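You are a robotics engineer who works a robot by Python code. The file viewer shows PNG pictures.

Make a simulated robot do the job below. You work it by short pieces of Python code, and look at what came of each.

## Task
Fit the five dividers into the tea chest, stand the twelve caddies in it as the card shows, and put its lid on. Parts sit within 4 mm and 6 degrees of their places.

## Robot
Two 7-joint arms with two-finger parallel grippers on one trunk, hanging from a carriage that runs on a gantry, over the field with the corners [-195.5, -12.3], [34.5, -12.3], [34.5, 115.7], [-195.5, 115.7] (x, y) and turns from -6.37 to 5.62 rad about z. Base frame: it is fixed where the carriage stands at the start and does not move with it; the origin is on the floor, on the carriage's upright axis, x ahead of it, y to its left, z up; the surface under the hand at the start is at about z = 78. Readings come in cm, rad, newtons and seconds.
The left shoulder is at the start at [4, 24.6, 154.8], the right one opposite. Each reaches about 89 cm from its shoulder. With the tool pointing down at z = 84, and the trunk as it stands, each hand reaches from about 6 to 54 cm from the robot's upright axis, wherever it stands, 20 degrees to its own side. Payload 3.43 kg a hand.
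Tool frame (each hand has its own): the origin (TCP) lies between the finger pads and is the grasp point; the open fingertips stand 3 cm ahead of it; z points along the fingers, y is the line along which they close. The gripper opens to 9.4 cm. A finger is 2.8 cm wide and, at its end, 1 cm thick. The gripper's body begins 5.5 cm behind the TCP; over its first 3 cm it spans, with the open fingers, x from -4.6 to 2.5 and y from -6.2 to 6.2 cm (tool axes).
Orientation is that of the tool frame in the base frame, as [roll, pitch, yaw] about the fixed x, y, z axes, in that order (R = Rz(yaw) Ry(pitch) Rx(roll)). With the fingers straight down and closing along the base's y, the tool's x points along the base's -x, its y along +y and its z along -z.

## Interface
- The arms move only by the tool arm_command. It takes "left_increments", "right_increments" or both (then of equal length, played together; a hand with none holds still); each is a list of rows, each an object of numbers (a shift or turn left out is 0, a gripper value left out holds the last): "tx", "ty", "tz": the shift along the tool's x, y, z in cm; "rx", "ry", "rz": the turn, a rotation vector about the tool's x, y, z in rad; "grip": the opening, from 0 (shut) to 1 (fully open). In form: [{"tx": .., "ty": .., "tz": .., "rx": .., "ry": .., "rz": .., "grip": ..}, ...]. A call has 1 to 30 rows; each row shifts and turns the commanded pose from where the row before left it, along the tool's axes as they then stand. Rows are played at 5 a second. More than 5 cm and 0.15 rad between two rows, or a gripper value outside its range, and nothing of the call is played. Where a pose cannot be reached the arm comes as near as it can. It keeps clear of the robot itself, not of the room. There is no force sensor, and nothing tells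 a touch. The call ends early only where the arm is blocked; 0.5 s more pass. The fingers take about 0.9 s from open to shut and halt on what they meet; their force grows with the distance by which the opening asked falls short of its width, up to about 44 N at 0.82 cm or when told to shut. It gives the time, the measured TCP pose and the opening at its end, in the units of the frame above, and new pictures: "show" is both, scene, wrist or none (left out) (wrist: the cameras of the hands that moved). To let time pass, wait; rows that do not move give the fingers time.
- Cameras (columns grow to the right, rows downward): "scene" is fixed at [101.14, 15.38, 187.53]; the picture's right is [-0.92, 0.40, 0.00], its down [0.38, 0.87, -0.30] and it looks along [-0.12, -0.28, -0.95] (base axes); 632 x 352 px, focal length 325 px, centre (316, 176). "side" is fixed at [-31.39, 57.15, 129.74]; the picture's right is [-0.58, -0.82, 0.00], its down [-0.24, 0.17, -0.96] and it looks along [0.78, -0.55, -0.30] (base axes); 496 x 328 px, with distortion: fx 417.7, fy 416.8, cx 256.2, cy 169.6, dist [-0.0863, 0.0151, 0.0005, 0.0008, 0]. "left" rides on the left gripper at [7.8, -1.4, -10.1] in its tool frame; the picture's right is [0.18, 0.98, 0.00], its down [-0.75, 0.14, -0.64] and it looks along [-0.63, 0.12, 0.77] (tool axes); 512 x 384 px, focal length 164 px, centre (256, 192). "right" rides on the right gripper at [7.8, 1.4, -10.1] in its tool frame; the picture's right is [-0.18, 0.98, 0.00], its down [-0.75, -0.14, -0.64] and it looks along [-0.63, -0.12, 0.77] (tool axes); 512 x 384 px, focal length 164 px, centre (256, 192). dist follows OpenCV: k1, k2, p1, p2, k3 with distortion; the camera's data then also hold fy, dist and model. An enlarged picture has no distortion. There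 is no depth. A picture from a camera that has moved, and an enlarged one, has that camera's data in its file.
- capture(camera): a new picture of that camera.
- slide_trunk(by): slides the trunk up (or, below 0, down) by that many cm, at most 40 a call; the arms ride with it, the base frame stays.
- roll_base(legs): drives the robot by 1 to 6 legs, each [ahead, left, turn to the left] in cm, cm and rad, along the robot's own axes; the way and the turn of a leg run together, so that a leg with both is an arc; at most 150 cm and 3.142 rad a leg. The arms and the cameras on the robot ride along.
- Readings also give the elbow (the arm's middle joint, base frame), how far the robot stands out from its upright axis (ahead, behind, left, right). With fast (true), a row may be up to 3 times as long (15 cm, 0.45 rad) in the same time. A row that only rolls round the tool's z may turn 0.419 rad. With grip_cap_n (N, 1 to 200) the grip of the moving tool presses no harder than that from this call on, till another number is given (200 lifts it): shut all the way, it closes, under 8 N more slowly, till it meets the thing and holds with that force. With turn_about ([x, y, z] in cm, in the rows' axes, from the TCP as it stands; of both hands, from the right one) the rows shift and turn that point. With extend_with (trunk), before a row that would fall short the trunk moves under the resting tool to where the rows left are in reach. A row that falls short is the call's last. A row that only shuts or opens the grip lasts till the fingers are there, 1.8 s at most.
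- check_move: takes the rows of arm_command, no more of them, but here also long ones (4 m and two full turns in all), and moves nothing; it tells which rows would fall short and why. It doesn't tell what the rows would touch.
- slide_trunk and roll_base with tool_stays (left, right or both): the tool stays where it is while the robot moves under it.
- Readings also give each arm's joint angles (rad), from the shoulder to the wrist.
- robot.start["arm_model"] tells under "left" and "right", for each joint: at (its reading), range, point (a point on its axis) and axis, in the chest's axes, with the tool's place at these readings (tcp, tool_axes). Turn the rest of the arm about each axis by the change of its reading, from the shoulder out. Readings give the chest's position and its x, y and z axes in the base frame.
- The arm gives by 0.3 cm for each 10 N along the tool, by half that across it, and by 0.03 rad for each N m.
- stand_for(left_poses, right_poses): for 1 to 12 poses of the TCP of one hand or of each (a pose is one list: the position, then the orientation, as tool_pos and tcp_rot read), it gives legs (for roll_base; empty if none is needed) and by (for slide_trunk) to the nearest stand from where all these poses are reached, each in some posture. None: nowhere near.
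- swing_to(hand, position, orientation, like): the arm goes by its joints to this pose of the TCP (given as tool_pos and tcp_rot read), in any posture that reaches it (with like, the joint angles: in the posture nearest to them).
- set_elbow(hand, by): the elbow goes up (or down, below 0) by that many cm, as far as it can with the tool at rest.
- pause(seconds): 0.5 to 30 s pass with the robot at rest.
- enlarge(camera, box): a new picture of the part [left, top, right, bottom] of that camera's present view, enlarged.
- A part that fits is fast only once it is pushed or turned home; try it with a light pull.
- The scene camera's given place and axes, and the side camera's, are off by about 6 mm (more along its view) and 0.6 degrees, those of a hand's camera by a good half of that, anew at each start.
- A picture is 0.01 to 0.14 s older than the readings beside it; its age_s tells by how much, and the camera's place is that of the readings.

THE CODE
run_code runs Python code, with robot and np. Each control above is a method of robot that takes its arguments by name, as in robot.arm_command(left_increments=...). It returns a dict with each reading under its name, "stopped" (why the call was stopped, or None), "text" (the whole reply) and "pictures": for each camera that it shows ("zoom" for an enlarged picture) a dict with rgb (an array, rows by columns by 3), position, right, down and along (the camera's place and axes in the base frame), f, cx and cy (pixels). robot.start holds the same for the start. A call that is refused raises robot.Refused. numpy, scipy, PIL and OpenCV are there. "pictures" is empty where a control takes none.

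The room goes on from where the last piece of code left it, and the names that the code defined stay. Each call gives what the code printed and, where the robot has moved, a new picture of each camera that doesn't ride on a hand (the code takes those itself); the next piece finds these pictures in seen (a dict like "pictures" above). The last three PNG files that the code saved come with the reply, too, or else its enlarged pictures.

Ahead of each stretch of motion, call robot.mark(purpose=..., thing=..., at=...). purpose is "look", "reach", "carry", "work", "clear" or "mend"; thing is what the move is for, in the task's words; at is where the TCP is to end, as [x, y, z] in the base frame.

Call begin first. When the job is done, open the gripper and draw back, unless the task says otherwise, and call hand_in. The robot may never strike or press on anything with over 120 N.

Request:
begin()

```text
The code runs in /workdir/runs/start0.
t: 0.0
left_tool_pos: [55.42, 11.7, 112.16]
left_tcp_rot: [-3.141, 0.001, -3.141]
left_opening: 9.43
left_joint angles: [0.428, -0.103, -0.227, 1.377, 0.005, -1.815, 0.243]
left_elbow: [20.54, 20.39, 125.64]
right_tool_pos: [48.6, -33.59, 104.53]
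right_tcp_rot: [-3.14, 0.0, 3.14]
right_opening: 9.41
right_joint angles: [0.182, 0.037, 0.19, 1.517, 0.012, -1.702, -0.206]
right_elbow: [13.21, -26.49, 122.22]
trunk travel left (down, up): [-78.1, 0.0]
robot x, y, heading: [-0.1, 0.03, 0.0]
stands out: [60.1, 9.4, 30.9, 39.7]
chest position: [0.04, -0.02, 154.73]
chest axes: [[1.0, 0.0, 0.0], [0.0, 1.0, 0.0], [0.0, 0.0, 1.0]]
at 0 s; pictures: scene, side
```

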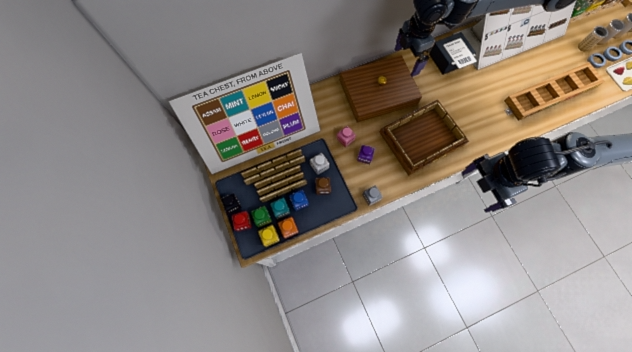

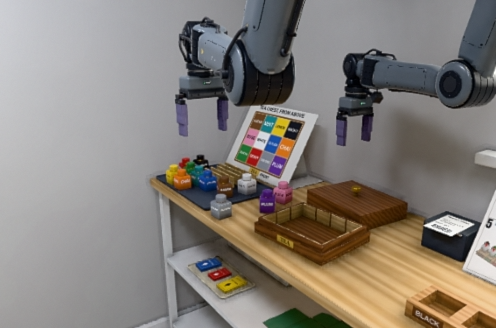

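```python
from PIL import Image
import os, json
print(os.getcwd())
print(robot.start.keys())
print(robot.start['text'])
print(robot.start['arm_model'])
for k,v in robot.start['pictures'].items():
    print(k, {a:(b if a!='rgb' else b.shape) for a,b in v.items()})
r=robot.enlarge(camera='scene', box=[160,45,330,180])
r2=robot.enlarge(camera='scene', box=[205,130,400,270])
r3=robot.enlarge(camera='scene', box=[330,45,480,185])
print({a:(b if a!='rgb' else b.shape) for a,b in r['pictures']['zoom'].items()})
print(r['text'])
```

```text
/workdir/runs/start0
dict_keys(['stopped', 'text', 't', 'left_tool_pos', 'left_tcp_rot', 'left_opening', 'left_joint angles', 'left_elbow', 'right_tool_pos', 'right_tcp_rot', 'right_opening', 'right_joint angles', 'right_elbow', 'trunk travel left (down, up)', 'robot x, y, heading', 'stands out', 'chest position', 'chest axes', 'pictures', 'arm_model'])
t: 0.0
left_tool_pos: [55.42, 11.7, 112.16]
left_tcp_rot: [-3.141, 0.001, -3.141]
left_opening: 9.43
left_joint angles: [0.428, -0.103, -0.227, 1.377, 0.005, -1.815, 0.243]
left_elbow: [20.54, 20.39, 125.64]
right_tool_pos: [48.6, -33.59, 104.53]
right_tcp_rot: [-3.14, 0.0, 3.14]
right_opening: 9.41
right_joint angles: [0.182, 0.037, 0.19, 1.517, 0.012, -1.702, -0.206]
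right_elbow: [13.21, -26.49, 122.22]
trunk travel left (down, up): [-78.1, 0.0]
robot x, y, heading: [-0.1, 0.03, 0.0]
stands out: [60.1, 9.4, 30.9, 39.7]
chest position: [0.04, -0.02, 154.73]
chest axes: [[1.0, 0.0, 0.0], [0.0, 1.0, 0.0], [0.0, 0.0, 1.0]]
{'left': {'at': [0.42691, -0.1035, -0.22654, 1.37724, 0.00611, -1.81567, 0.24278], 'range': [[-1.15192, 2.96706], [-0.40143, 2.56563], [-2.56563, 2.56563], [0.03491, 2.51327], [-1.46608, 1.46608], [-2.00713, 2.00713], [-3.00197, 3.00197]], 'point': [[4.0, 17.32, 0.0], [4.0, 24.62, 0.0], [8.19, 23.57, -9.2], [20.7, 20.42, -29.35], [48.04, 13.47, -25.51], [55.4, 11.65, -23.62], [55.4, 11.65, -29.12]], 'axis': [[0.0, -1.0, 0.0], [0.9103, 0.0, 0.414], [-0.4118, 0.1033, 0.9054], [-0.2462, -0.9692, -0.0014], [-0.2354, 0.0584, 0.9701], [-0.2405, -0.9707, 0.0], [-0.0001, 0.0001, 1.0]], 'slides': [False, False, False, False, False, False, False], 'tcp': [55.4, 11.64, -42.62], 'tool_axes': [[-1.0, 0.0, -0.0001], [0.0, 1.0, -0.0001], [0.0001, -0.0001, -1.0]]}, 'right': {'at': [0.18204, 0.03718, 0.19042, 1.51599, 0.01239, -1.7017, -0.2063], 'range': [[-1.15192, 2.96706], [-0.40143, 2.56563], [-2.56563, 2.56563], [0.03491, 2.51327], [-1.46608, 1.46608], [-2.00713, 2.00713], [-3.00197, 3.00197]], 'point': [[4.0, -17.32, 0.0], [4.0, -24.62, 0.0], [5.84, -25.0, -9.99], [13.14, -26.47, -32.72], [41.08, -31.96, -32.13], [48.66, -33.54, -31.11], [48.66, -33.54, -36.61]], 'axis': [[0.0, -1.0, 0.0], [-0.9835, 0.0, -0.181], [0.1808, -0.0372, -0.9828], [-0.1928, -0.9812, 0.0016], [0.1277, -0.0267, -0.9915], [-0.2049, -0.9788, 0.0], [-0.0001, 0.0, -1.0]], 'slides': [False, False, False, False, False, False, False], 'tcp': [48.66, -33.54, -50.11], 'tool_axes': [[-1.0, 0.0001, 0.0001], [0.0001, 1.0, 0.0], [-0.0001, 0.0, -1.0]]}}
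scene {'position': array([101.14,  15.38, 187.53]), 'right': array([-0.9159,  0.4014,  0.    ]), 'down': array([ 0.3826,  0.873 , -0.3024]), 'along': array([-0.1214, -0.277 , -0.9532]), 'f': 324.7, 'cx': 316.0, 'cy': 176.0, 'age_s': 0.049, 'rgb': (352, 632, 3)}
right {'position': array([ 40.84, -32.16, 114.81]), 'right': array([ 1.847e-01,  9.828e-01, -4.000e-04]), 'down': array([ 0.754 , -0.1415,  0.6414]), 'along': array([ 0.6303, -0.1187, -0.7672]), 'f': 164.3, 'cx': 256.0, 'cy': 192.0, 'age_s': 0.057, 'rgb': (384, 512, 3)}
left {'position': array([ 47.64,  10.15, 122.25]), 'right': array([-1.827e-01,  9.832e-01,  4.000e-04]), 'down': array([0.7535, 0.1397, 0.6424]), 'along': array([ 0.6316,  0.1176, -0.7664]), 'f': 164.3, 'cx': 256.0, 'cy': 192.0, 'age_s': 0.046, 'rgb': (384, 512, 3)}
side {'position': array([-31.39,  57.15, 129.74]), 'right': array([-0.5771, -0.8167,  0.    ]), 'down': array([-0.2419,  0.171 , -0.9551]), 'along': array([ 0.78  , -0.5512, -0.2962]), 'f': 417.7, 'cx': 256.2, 'cy': 169.6, 'fy': 416.8, 'dist': array([-0.0863,  0.0151,  0.0005,  0.0008,  0.    ]), 'model': 'radial', 'age_s': 0.035, 'rgb': (328, 496, 3)}
{'position': array([101.14,  15.38, 187.53]), 'right': array([-0.9159,  0.4014,  0.    ]), 'down': array([ 0.3826,  0.873 , -0.3024]), 'along': array([-0.1214, -0.277 , -0.9532]), 'f': 846.6, 'cx': 501.1, 'cy': 341.6, 'age_s': 0.049, 'rgb': (352, 632, 3)}
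2.61 times; it has an f, cx and cy of its own
at 0 s; pictures: 002_zoom.png, 003_zoom.png, 004_zoom.png
```

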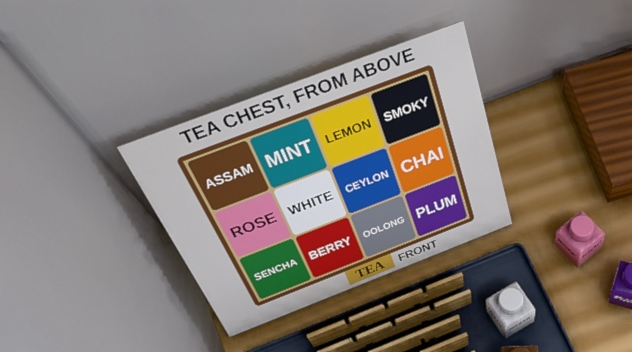

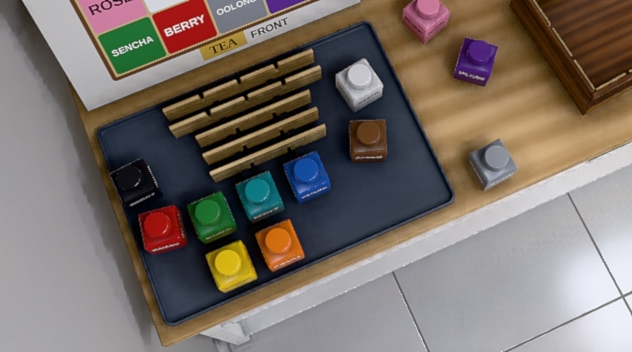

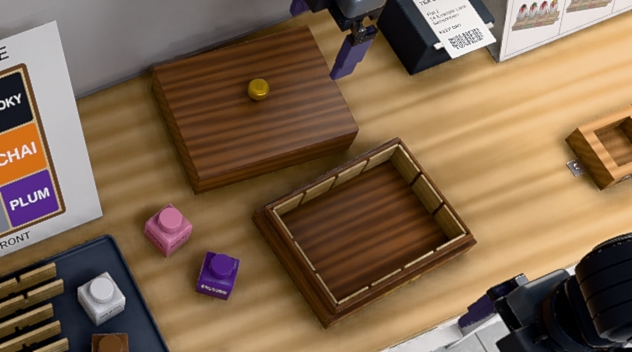

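```python
import numpy as np, cv2
from PIL import Image
def save(p,name,s=1):
    im=Image.fromarray(p['rgb'] if isinstance(p,dict) else p)
    if s!=1: im=im.resize((int(im.width*s),int(im.height*s)),Image.LANCZOS)
    im.save(name)
def zoom(cam,box,name=None,s=2):
    p=robot.enlarge(camera=cam,box=box)['pictures']['zoom']
    if name: save(p,name,s)
    return p
Z={}
Z['div']=zoom('scene',[222,145,327,204],'a.png')
Z['chest']=zoom('scene',[360,98,490,172],'b.png')
Z['schest']=zoom('side',[245,185,375,271],'c.png')
```

```text
at 0 s; pictures: a.png, b.png, c.png
```

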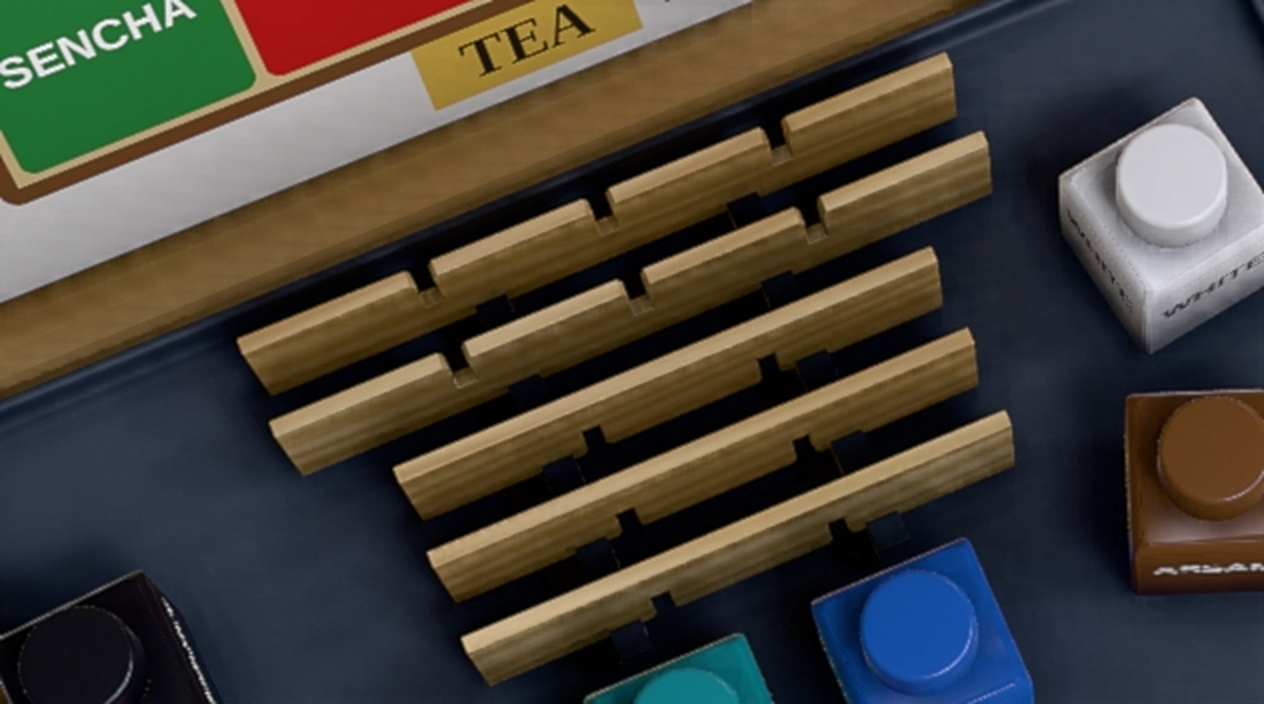

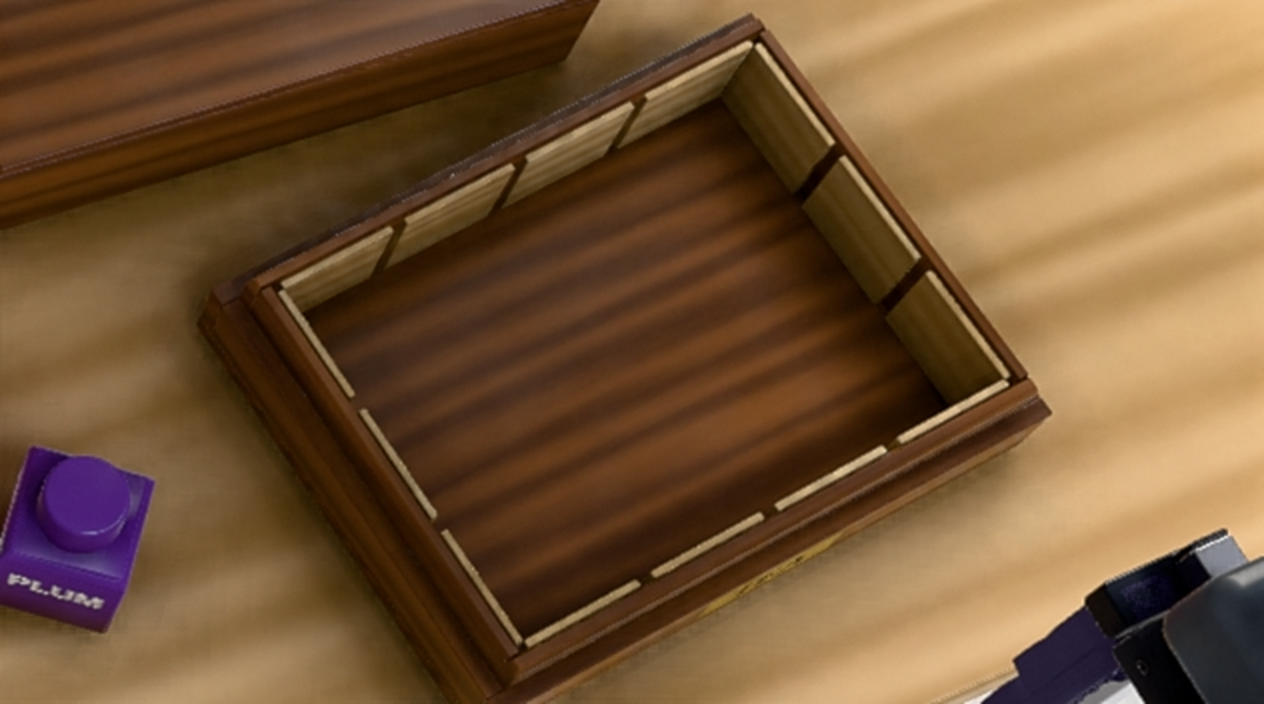

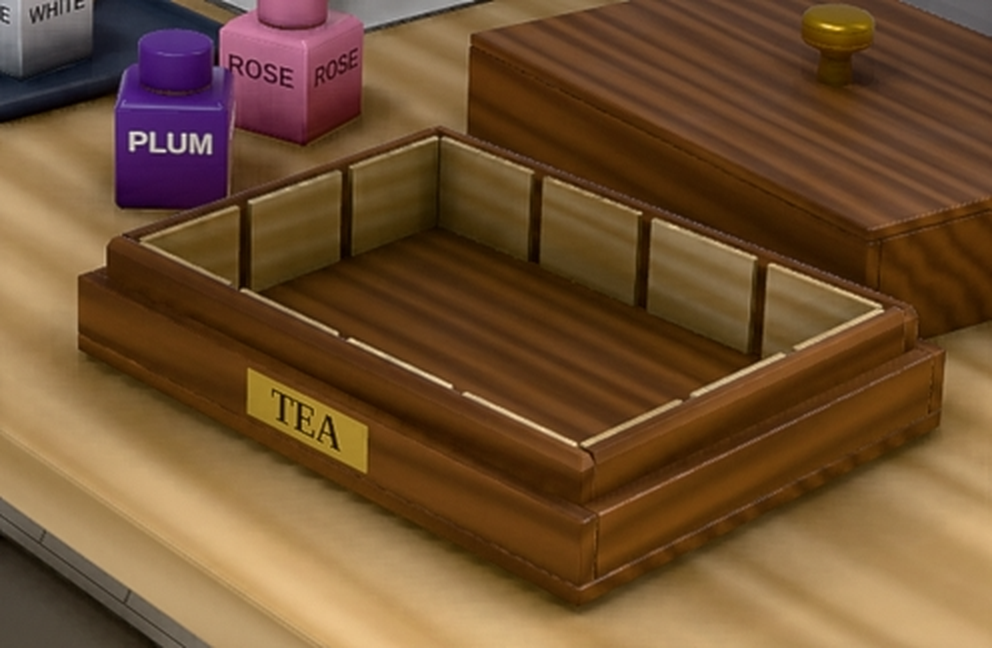

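```python
Z['stray']=zoom('side',[150,145,270,225],'a.png')
save(robot.start['pictures']['left'],'b.png',2)
save(robot.start['pictures']['right'],'c.png',2)
```

```text
at 0 s; pictures: a.png, b.png, c.png
```

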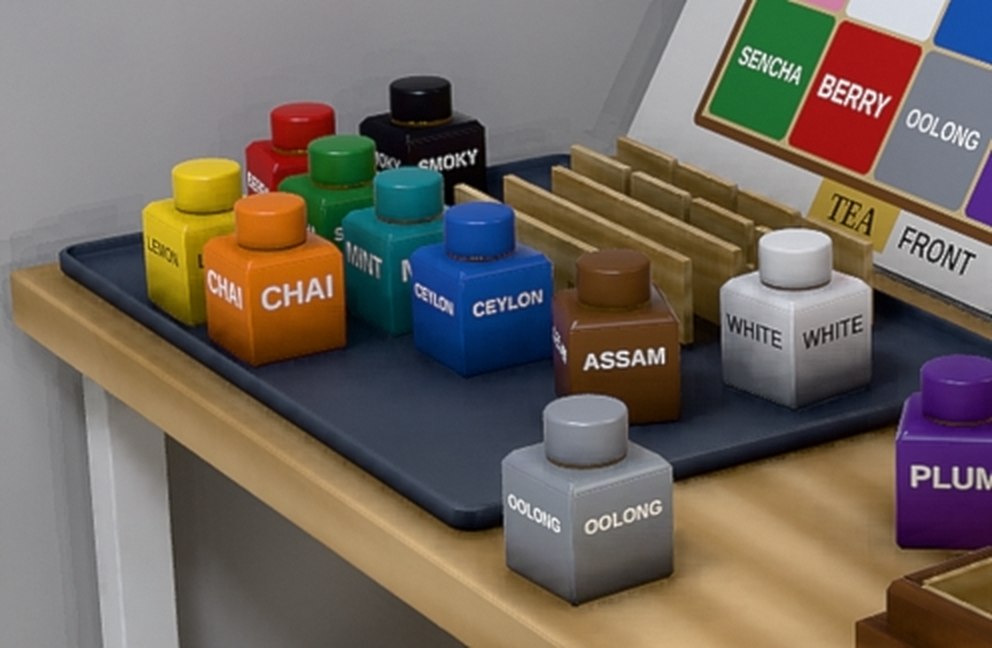

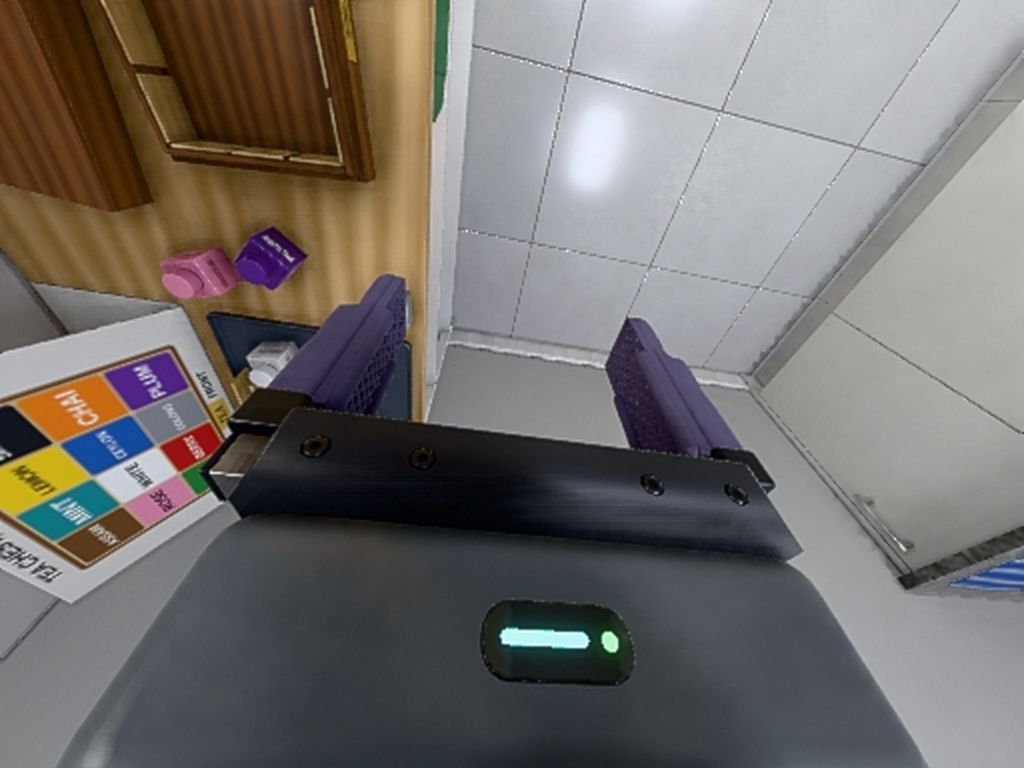

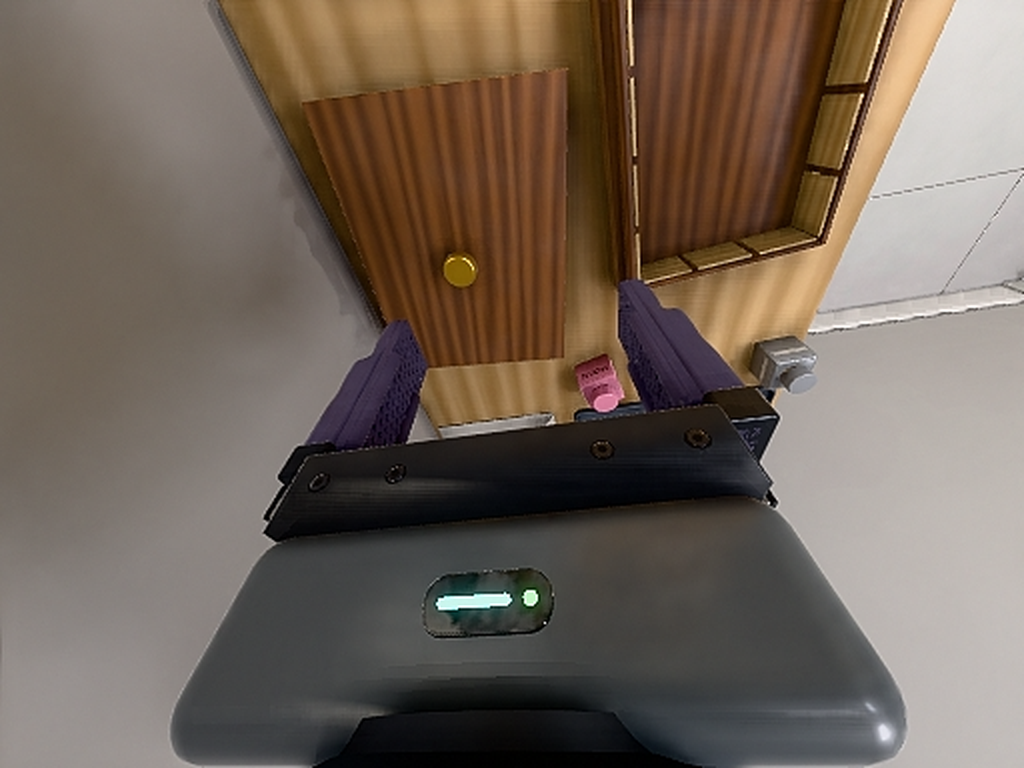

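```python
def ray(p,u,v):
    x=(u-p['cx'])/p['f']; y=(v-p['cy'])/p.get('fy',p['f'])
    if 'dist' in p and p['dist'] is not None:
        K=np.array([[p['f'],0,p['cx']],[0,p.get('fy',p['f']),p['cy']],[0,0,1.]])
        x,y=cv2.undistortPoints(np.array([[[u,v]]],float),K,np.array(p['dist'],float))[0,0]
    d=np.array(p['right'])*x+np.array(p['down'])*y+np.array(p['along'])
    return np.array(p['position'],float),d/np.linalg.norm(d)
def onz(p,u,v,z):
    o,d=ray(p,u,v); return o+d*(z-o[2])/d[2]
def proj(p,X):
    X=np.atleast_2d(X)-np.array(p['position'])
    z=X@np.array(p['along']); x=X@np.array(p['right'])/z; y=X@np.array(p['down'])/z
    if 'dist' in p and p['dist'] is not None:
        k1,k2,p1,p2,k3=p['dist']; r2=x*x+y*y; s=1+k1*r2+k2*r2*r2+k3*r2**3
        x,y=x*s+2*p1*x*y+p2*(r2+2*x*x), y*s+p1*(r2+2*y*y)+2*p2*x*y
    return np.stack([p['cx']+p['f']*x,p['cy']+p.get('fy',p['f'])*y],1)
def tri(obs):
    A=np.zeros((3,3));b=np.zeros(3)
    rs=[ray(*o) for o in obs]
    for o,d in rs:
        M=np.eye(3)-np.outer(d,d);A+=M;b+=M@o
    X=np.linalg.solve(A,b)
    return X,[round(float(np.linalg.norm(np.cross(X-o,d))),2) for o,d in rs]
np.set_printoptions(precision=2,suppress=True,linewidth=160)
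c=Z['chest'];s=Z['schest']
# liner inner corners top
pairs={'farleft(back,+x)':((281,286),(440,135)),'back,-x':((754,42),(885,310)),'front,-x':((1009,381),(581,448)),'front,+x':((524,645),(140,240))}
for k,(a,b) in pairs.items():
    print(k,tri([(c,a[0]/2,a[1]/2),(s,b[0]/2,b[1]/2)]))
sc=robot.start['pictures']['scene']
for n,(u,v,z) in dict(lidknob=(381,80,86),rose=(346,133,85),plum=(367,152,85),ool=(372,192,85),white=(319,159,85),smoky=(231,200,85),lemon=(268,235,85),berry=(241,219,85),divfar0=(242,173,83),divfar1=(301,150,83),divn0=(260,198,83),divn1=(306,180,83),tableC=(244,266,78),tableC2=(480,165,78),card0=(213,173,78),card1=(320,130,78)).items():
    print(n,onz(sc,u,v,z))
```

```text
farleft(back,+x) (array([ 56.65, -21.8 ,  82.39]), [0.57, 0.57])
back,-x (array([ 35.02, -23.72,  82.28]), [0.59, 0.59])
front,-x (array([33.61, -7.52, 82.35]), [0.6, 0.6])
front,+x (array([55.25, -5.62, 82.4 ]), [0.59, 0.59])
lidknob [ 52.02 -38.07  86.  ]
rose [ 72.32 -24.54  85.  ]
plum [ 68.81 -15.29  85.  ]
ool [73.55 -2.07 85.  ]
white [ 84.74 -19.51  85.  ]
smoky [116.55 -17.99  85.  ]
lemon [109.63  -2.69  85.  ]
berry [115.68 -10.85  85.  ]
divfar0 [110.36 -26.03  83.  ]
divfar1 [ 88.79 -25.74  83.  ]
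divn0 [107.85 -15.44  83.  ]
divn1 [ 91.47 -15.05  83.  ]
tableC [120.97   2.28  78.  ]
tableC2 [31.8   3.32 78.  ]
card0 [120.23 -32.15  78.  ]
card1 [ 78.65 -32.23  78.  ]
at 0 s; pictures: none, as the robot has not moved
```

```python
Z['sr']=zoom('scene',[400,0,632,130],'a.png')
Z['sider']=zoom('side',[330,120,496,328],'b.png')
Z['sidel']=zoom('side',[150,0,496,230],'c.png')
for k in ['sr','sider','sidel']: print(k,Z[k]['rgb'].shape,Z[k]['f'])
```

```text
sr (352, 632, 3) 879.1
sider (324, 496, 3) 626.2
sidel (324, 496, 3) 565.1
at 0 s; pictures: a.png, b.png, c.png
```

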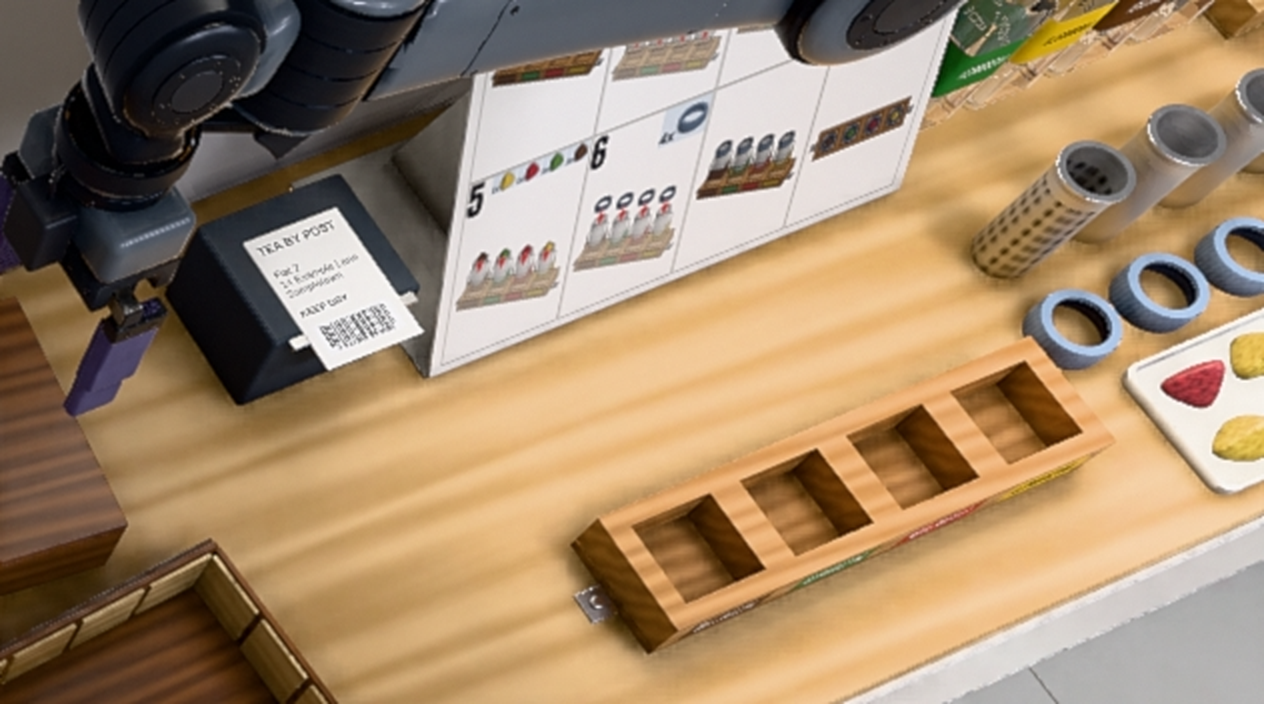

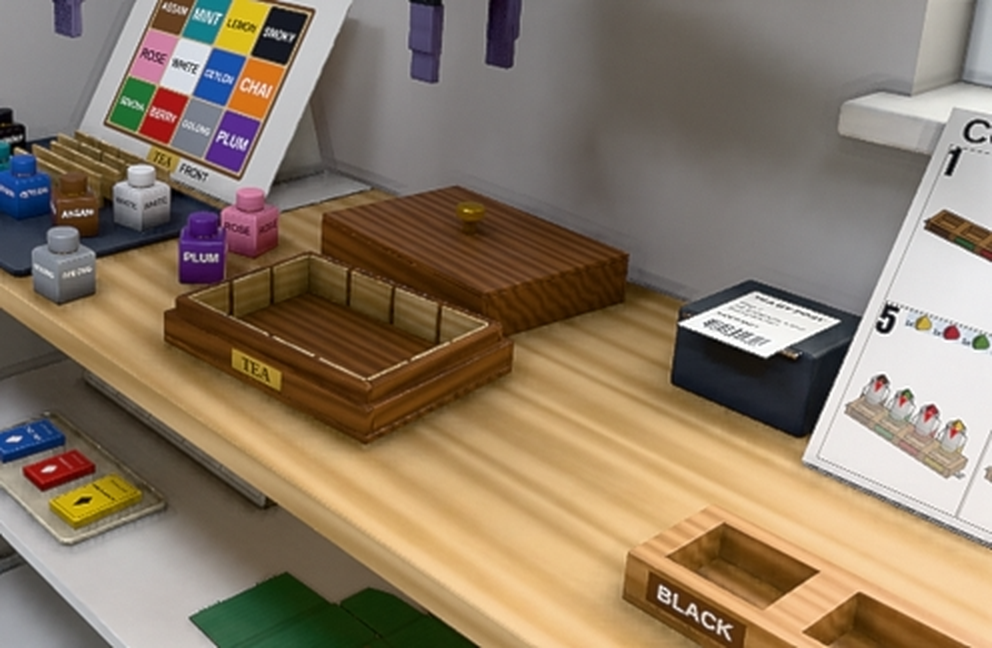

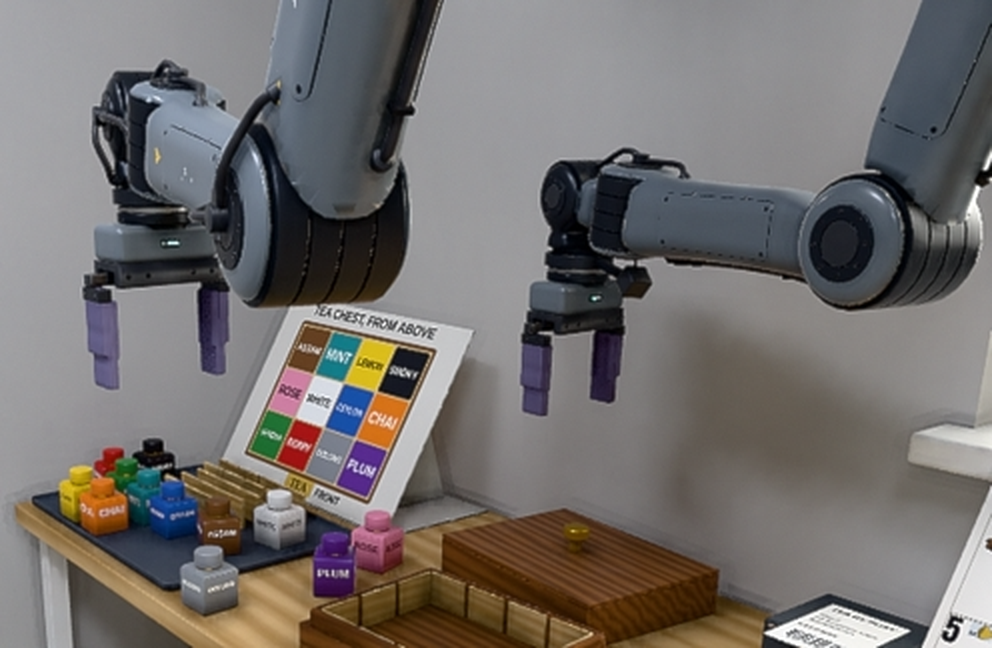

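```python
import time, pickle
SZ={'scene':(632,352),'side':(496,328),'left':(512,384),'right':(512,384)}
def mosaic(cam,box,k=6):
    W,H=SZ[cam]; tw,th=W/k,H/k
    l,t,r,b=box
    nx=max(1,int(np.ceil((r-l-2)/(tw-4)))); ny=max(1,int(np.ceil((b-t-2)/(th-4))))
    xs=np.linspace(l,r-tw,nx) if nx>1 else [min(max(0,(l+r-tw)/2),W-tw)]
    ys=np.linspace(t,b-th,ny) if ny>1 else [min(max(0,(t+b-th)/2),H-th)]
    tiles=[]
    for y in ys:
        for x in xs:
            tiles.append(robot.enlarge(camera=cam,box=[float(x),float(y),float(x+tw),float(y+th)])['pictures']['zoom'])
    f=float(np.median([p['f'] for p in tiles]))
    x0=min(-p['cx']/p['f'] for p in tiles); x1=max((p['rgb'].shape[1]-p['cx'])/p['f'] for p in tiles)
    y0=min(-p['cy']/p['f'] for p in tiles); y1=max((p['rgb'].shape[0]-p['cy'])/p['f'] for p in tiles)
    cx,cy=-x0*f,-y0*f; Wc,Hc=int(round((x1-x0)*f)),int(round((y1-y0)*f))
    acc=np.zeros((Hc,Wc,3),np.float32); ws=np.zeros((Hc,Wc),np.float32)
    for p in tiles:
        s=f/p['f']; h,w=p['rgb'].shape[:2]
        M=np.array([[s,0,cx-s*p['cx']+0.5*(s-1)],[0,s,cy-s*p['cy']+0.5*(s-1)]])
        wt=np.minimum.outer(np.minimum(np.arange(h),np.arange(h)[::-1]),np.minimum(np.arange(w),np.arange(w)[::-1])).astype(np.float32)+0.01
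        wt=np.minimum(wt,12)**2
        a=cv2.warpAffine(p['rgb'].astype(np.float32),M,(Wc,Hc),flags=cv2.INTER_CUBIC,borderMode=cv2.BORDER_REPLICATE)
        ww=cv2.warpAffine(wt,M,(Wc,Hc),flags=cv2.INTER_LINEAR)
        acc+=a*ww[...,None]; ws+=ww
    out={a:np.array(tiles[0][a],float) for a in ['position','right','down','along']}
    out.update(rgb=np.clip(acc/np.maximum(ws,1e-9)[...,None],0,255).astype(np.uint8),f=f,cx=cx,cy=cy,cam=cam,tiles=[(p['f'],p['cx'],p['cy']) for p in tiles])
    return out
t0=time.time()
M={}
M['sc0']=mosaic('scene',[205,48,475,270])
print(time.time()-t0, M['sc0']['rgb'].shape, M['sc0']['tiles'][:4])
save(M['sc0'],'a.png')
```

```text
13.861769199371338 (1331, 1620, 3) [(1946.9, 665.9, 767.6), (1946.8, 172.1, 767.5), (1946.9, -321.7, 767.6), (1946.9, 665.9, 522.9)]
at 0 s; pictures: a.png
```

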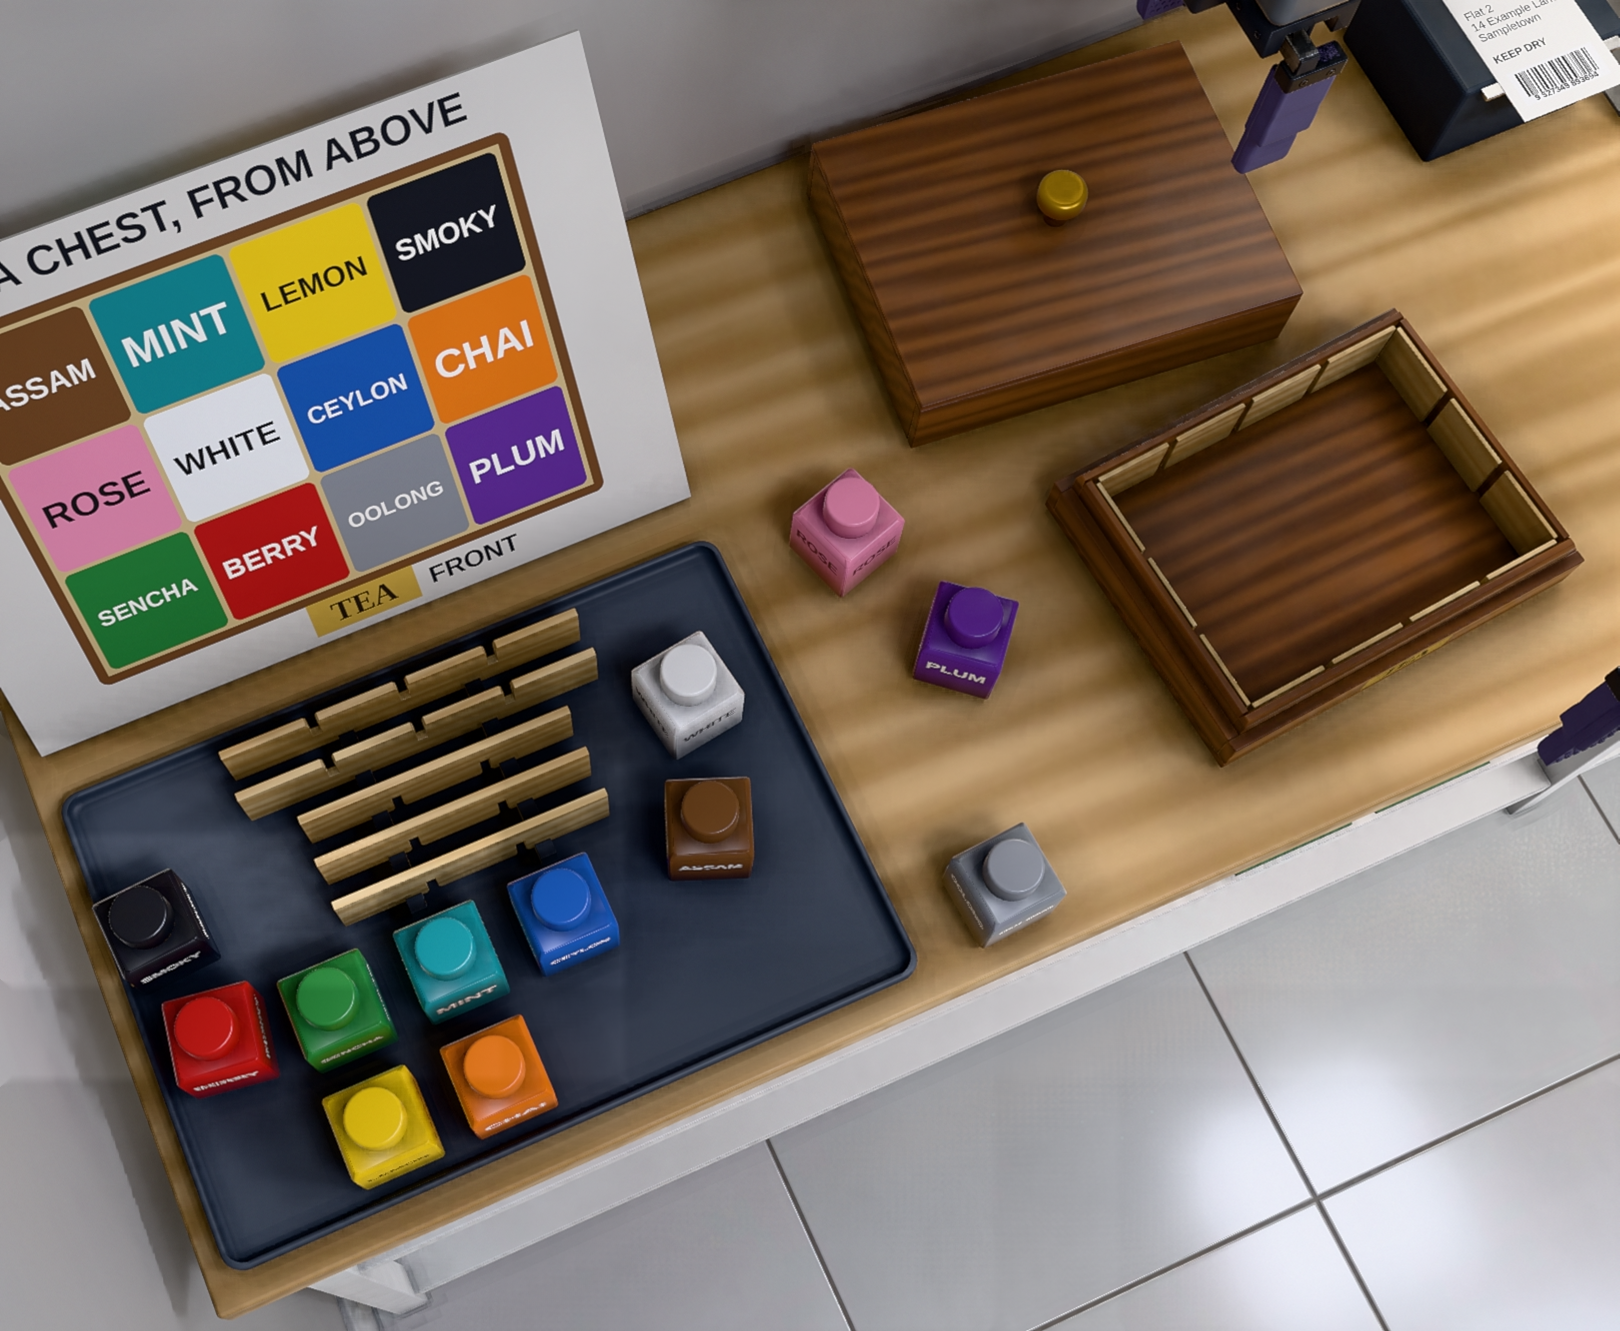

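```python
import datetime
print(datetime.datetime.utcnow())
M['sd0']=mosaic('side',[150,100,415,272])
M['l0']=mosaic('left',[0,0,215,305])
M['r0']=mosaic('right',[140,0,460,215])
for k,n in [('sd0','a.png'),('l0','b.png'),('r0','c.png')]:
    print(k,M[k]['rgb'].shape,M[k]['f']); save(M[k],n)
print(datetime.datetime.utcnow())
```

```text
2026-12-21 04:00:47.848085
sd0 (1025, 1584, 3) 2447.05
l0 (1830, 1290, 3) 985.9
r0 (1290, 1919, 3) 985.5
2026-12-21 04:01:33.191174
at 0 s; pictures: a.png, b.png, c.png
```

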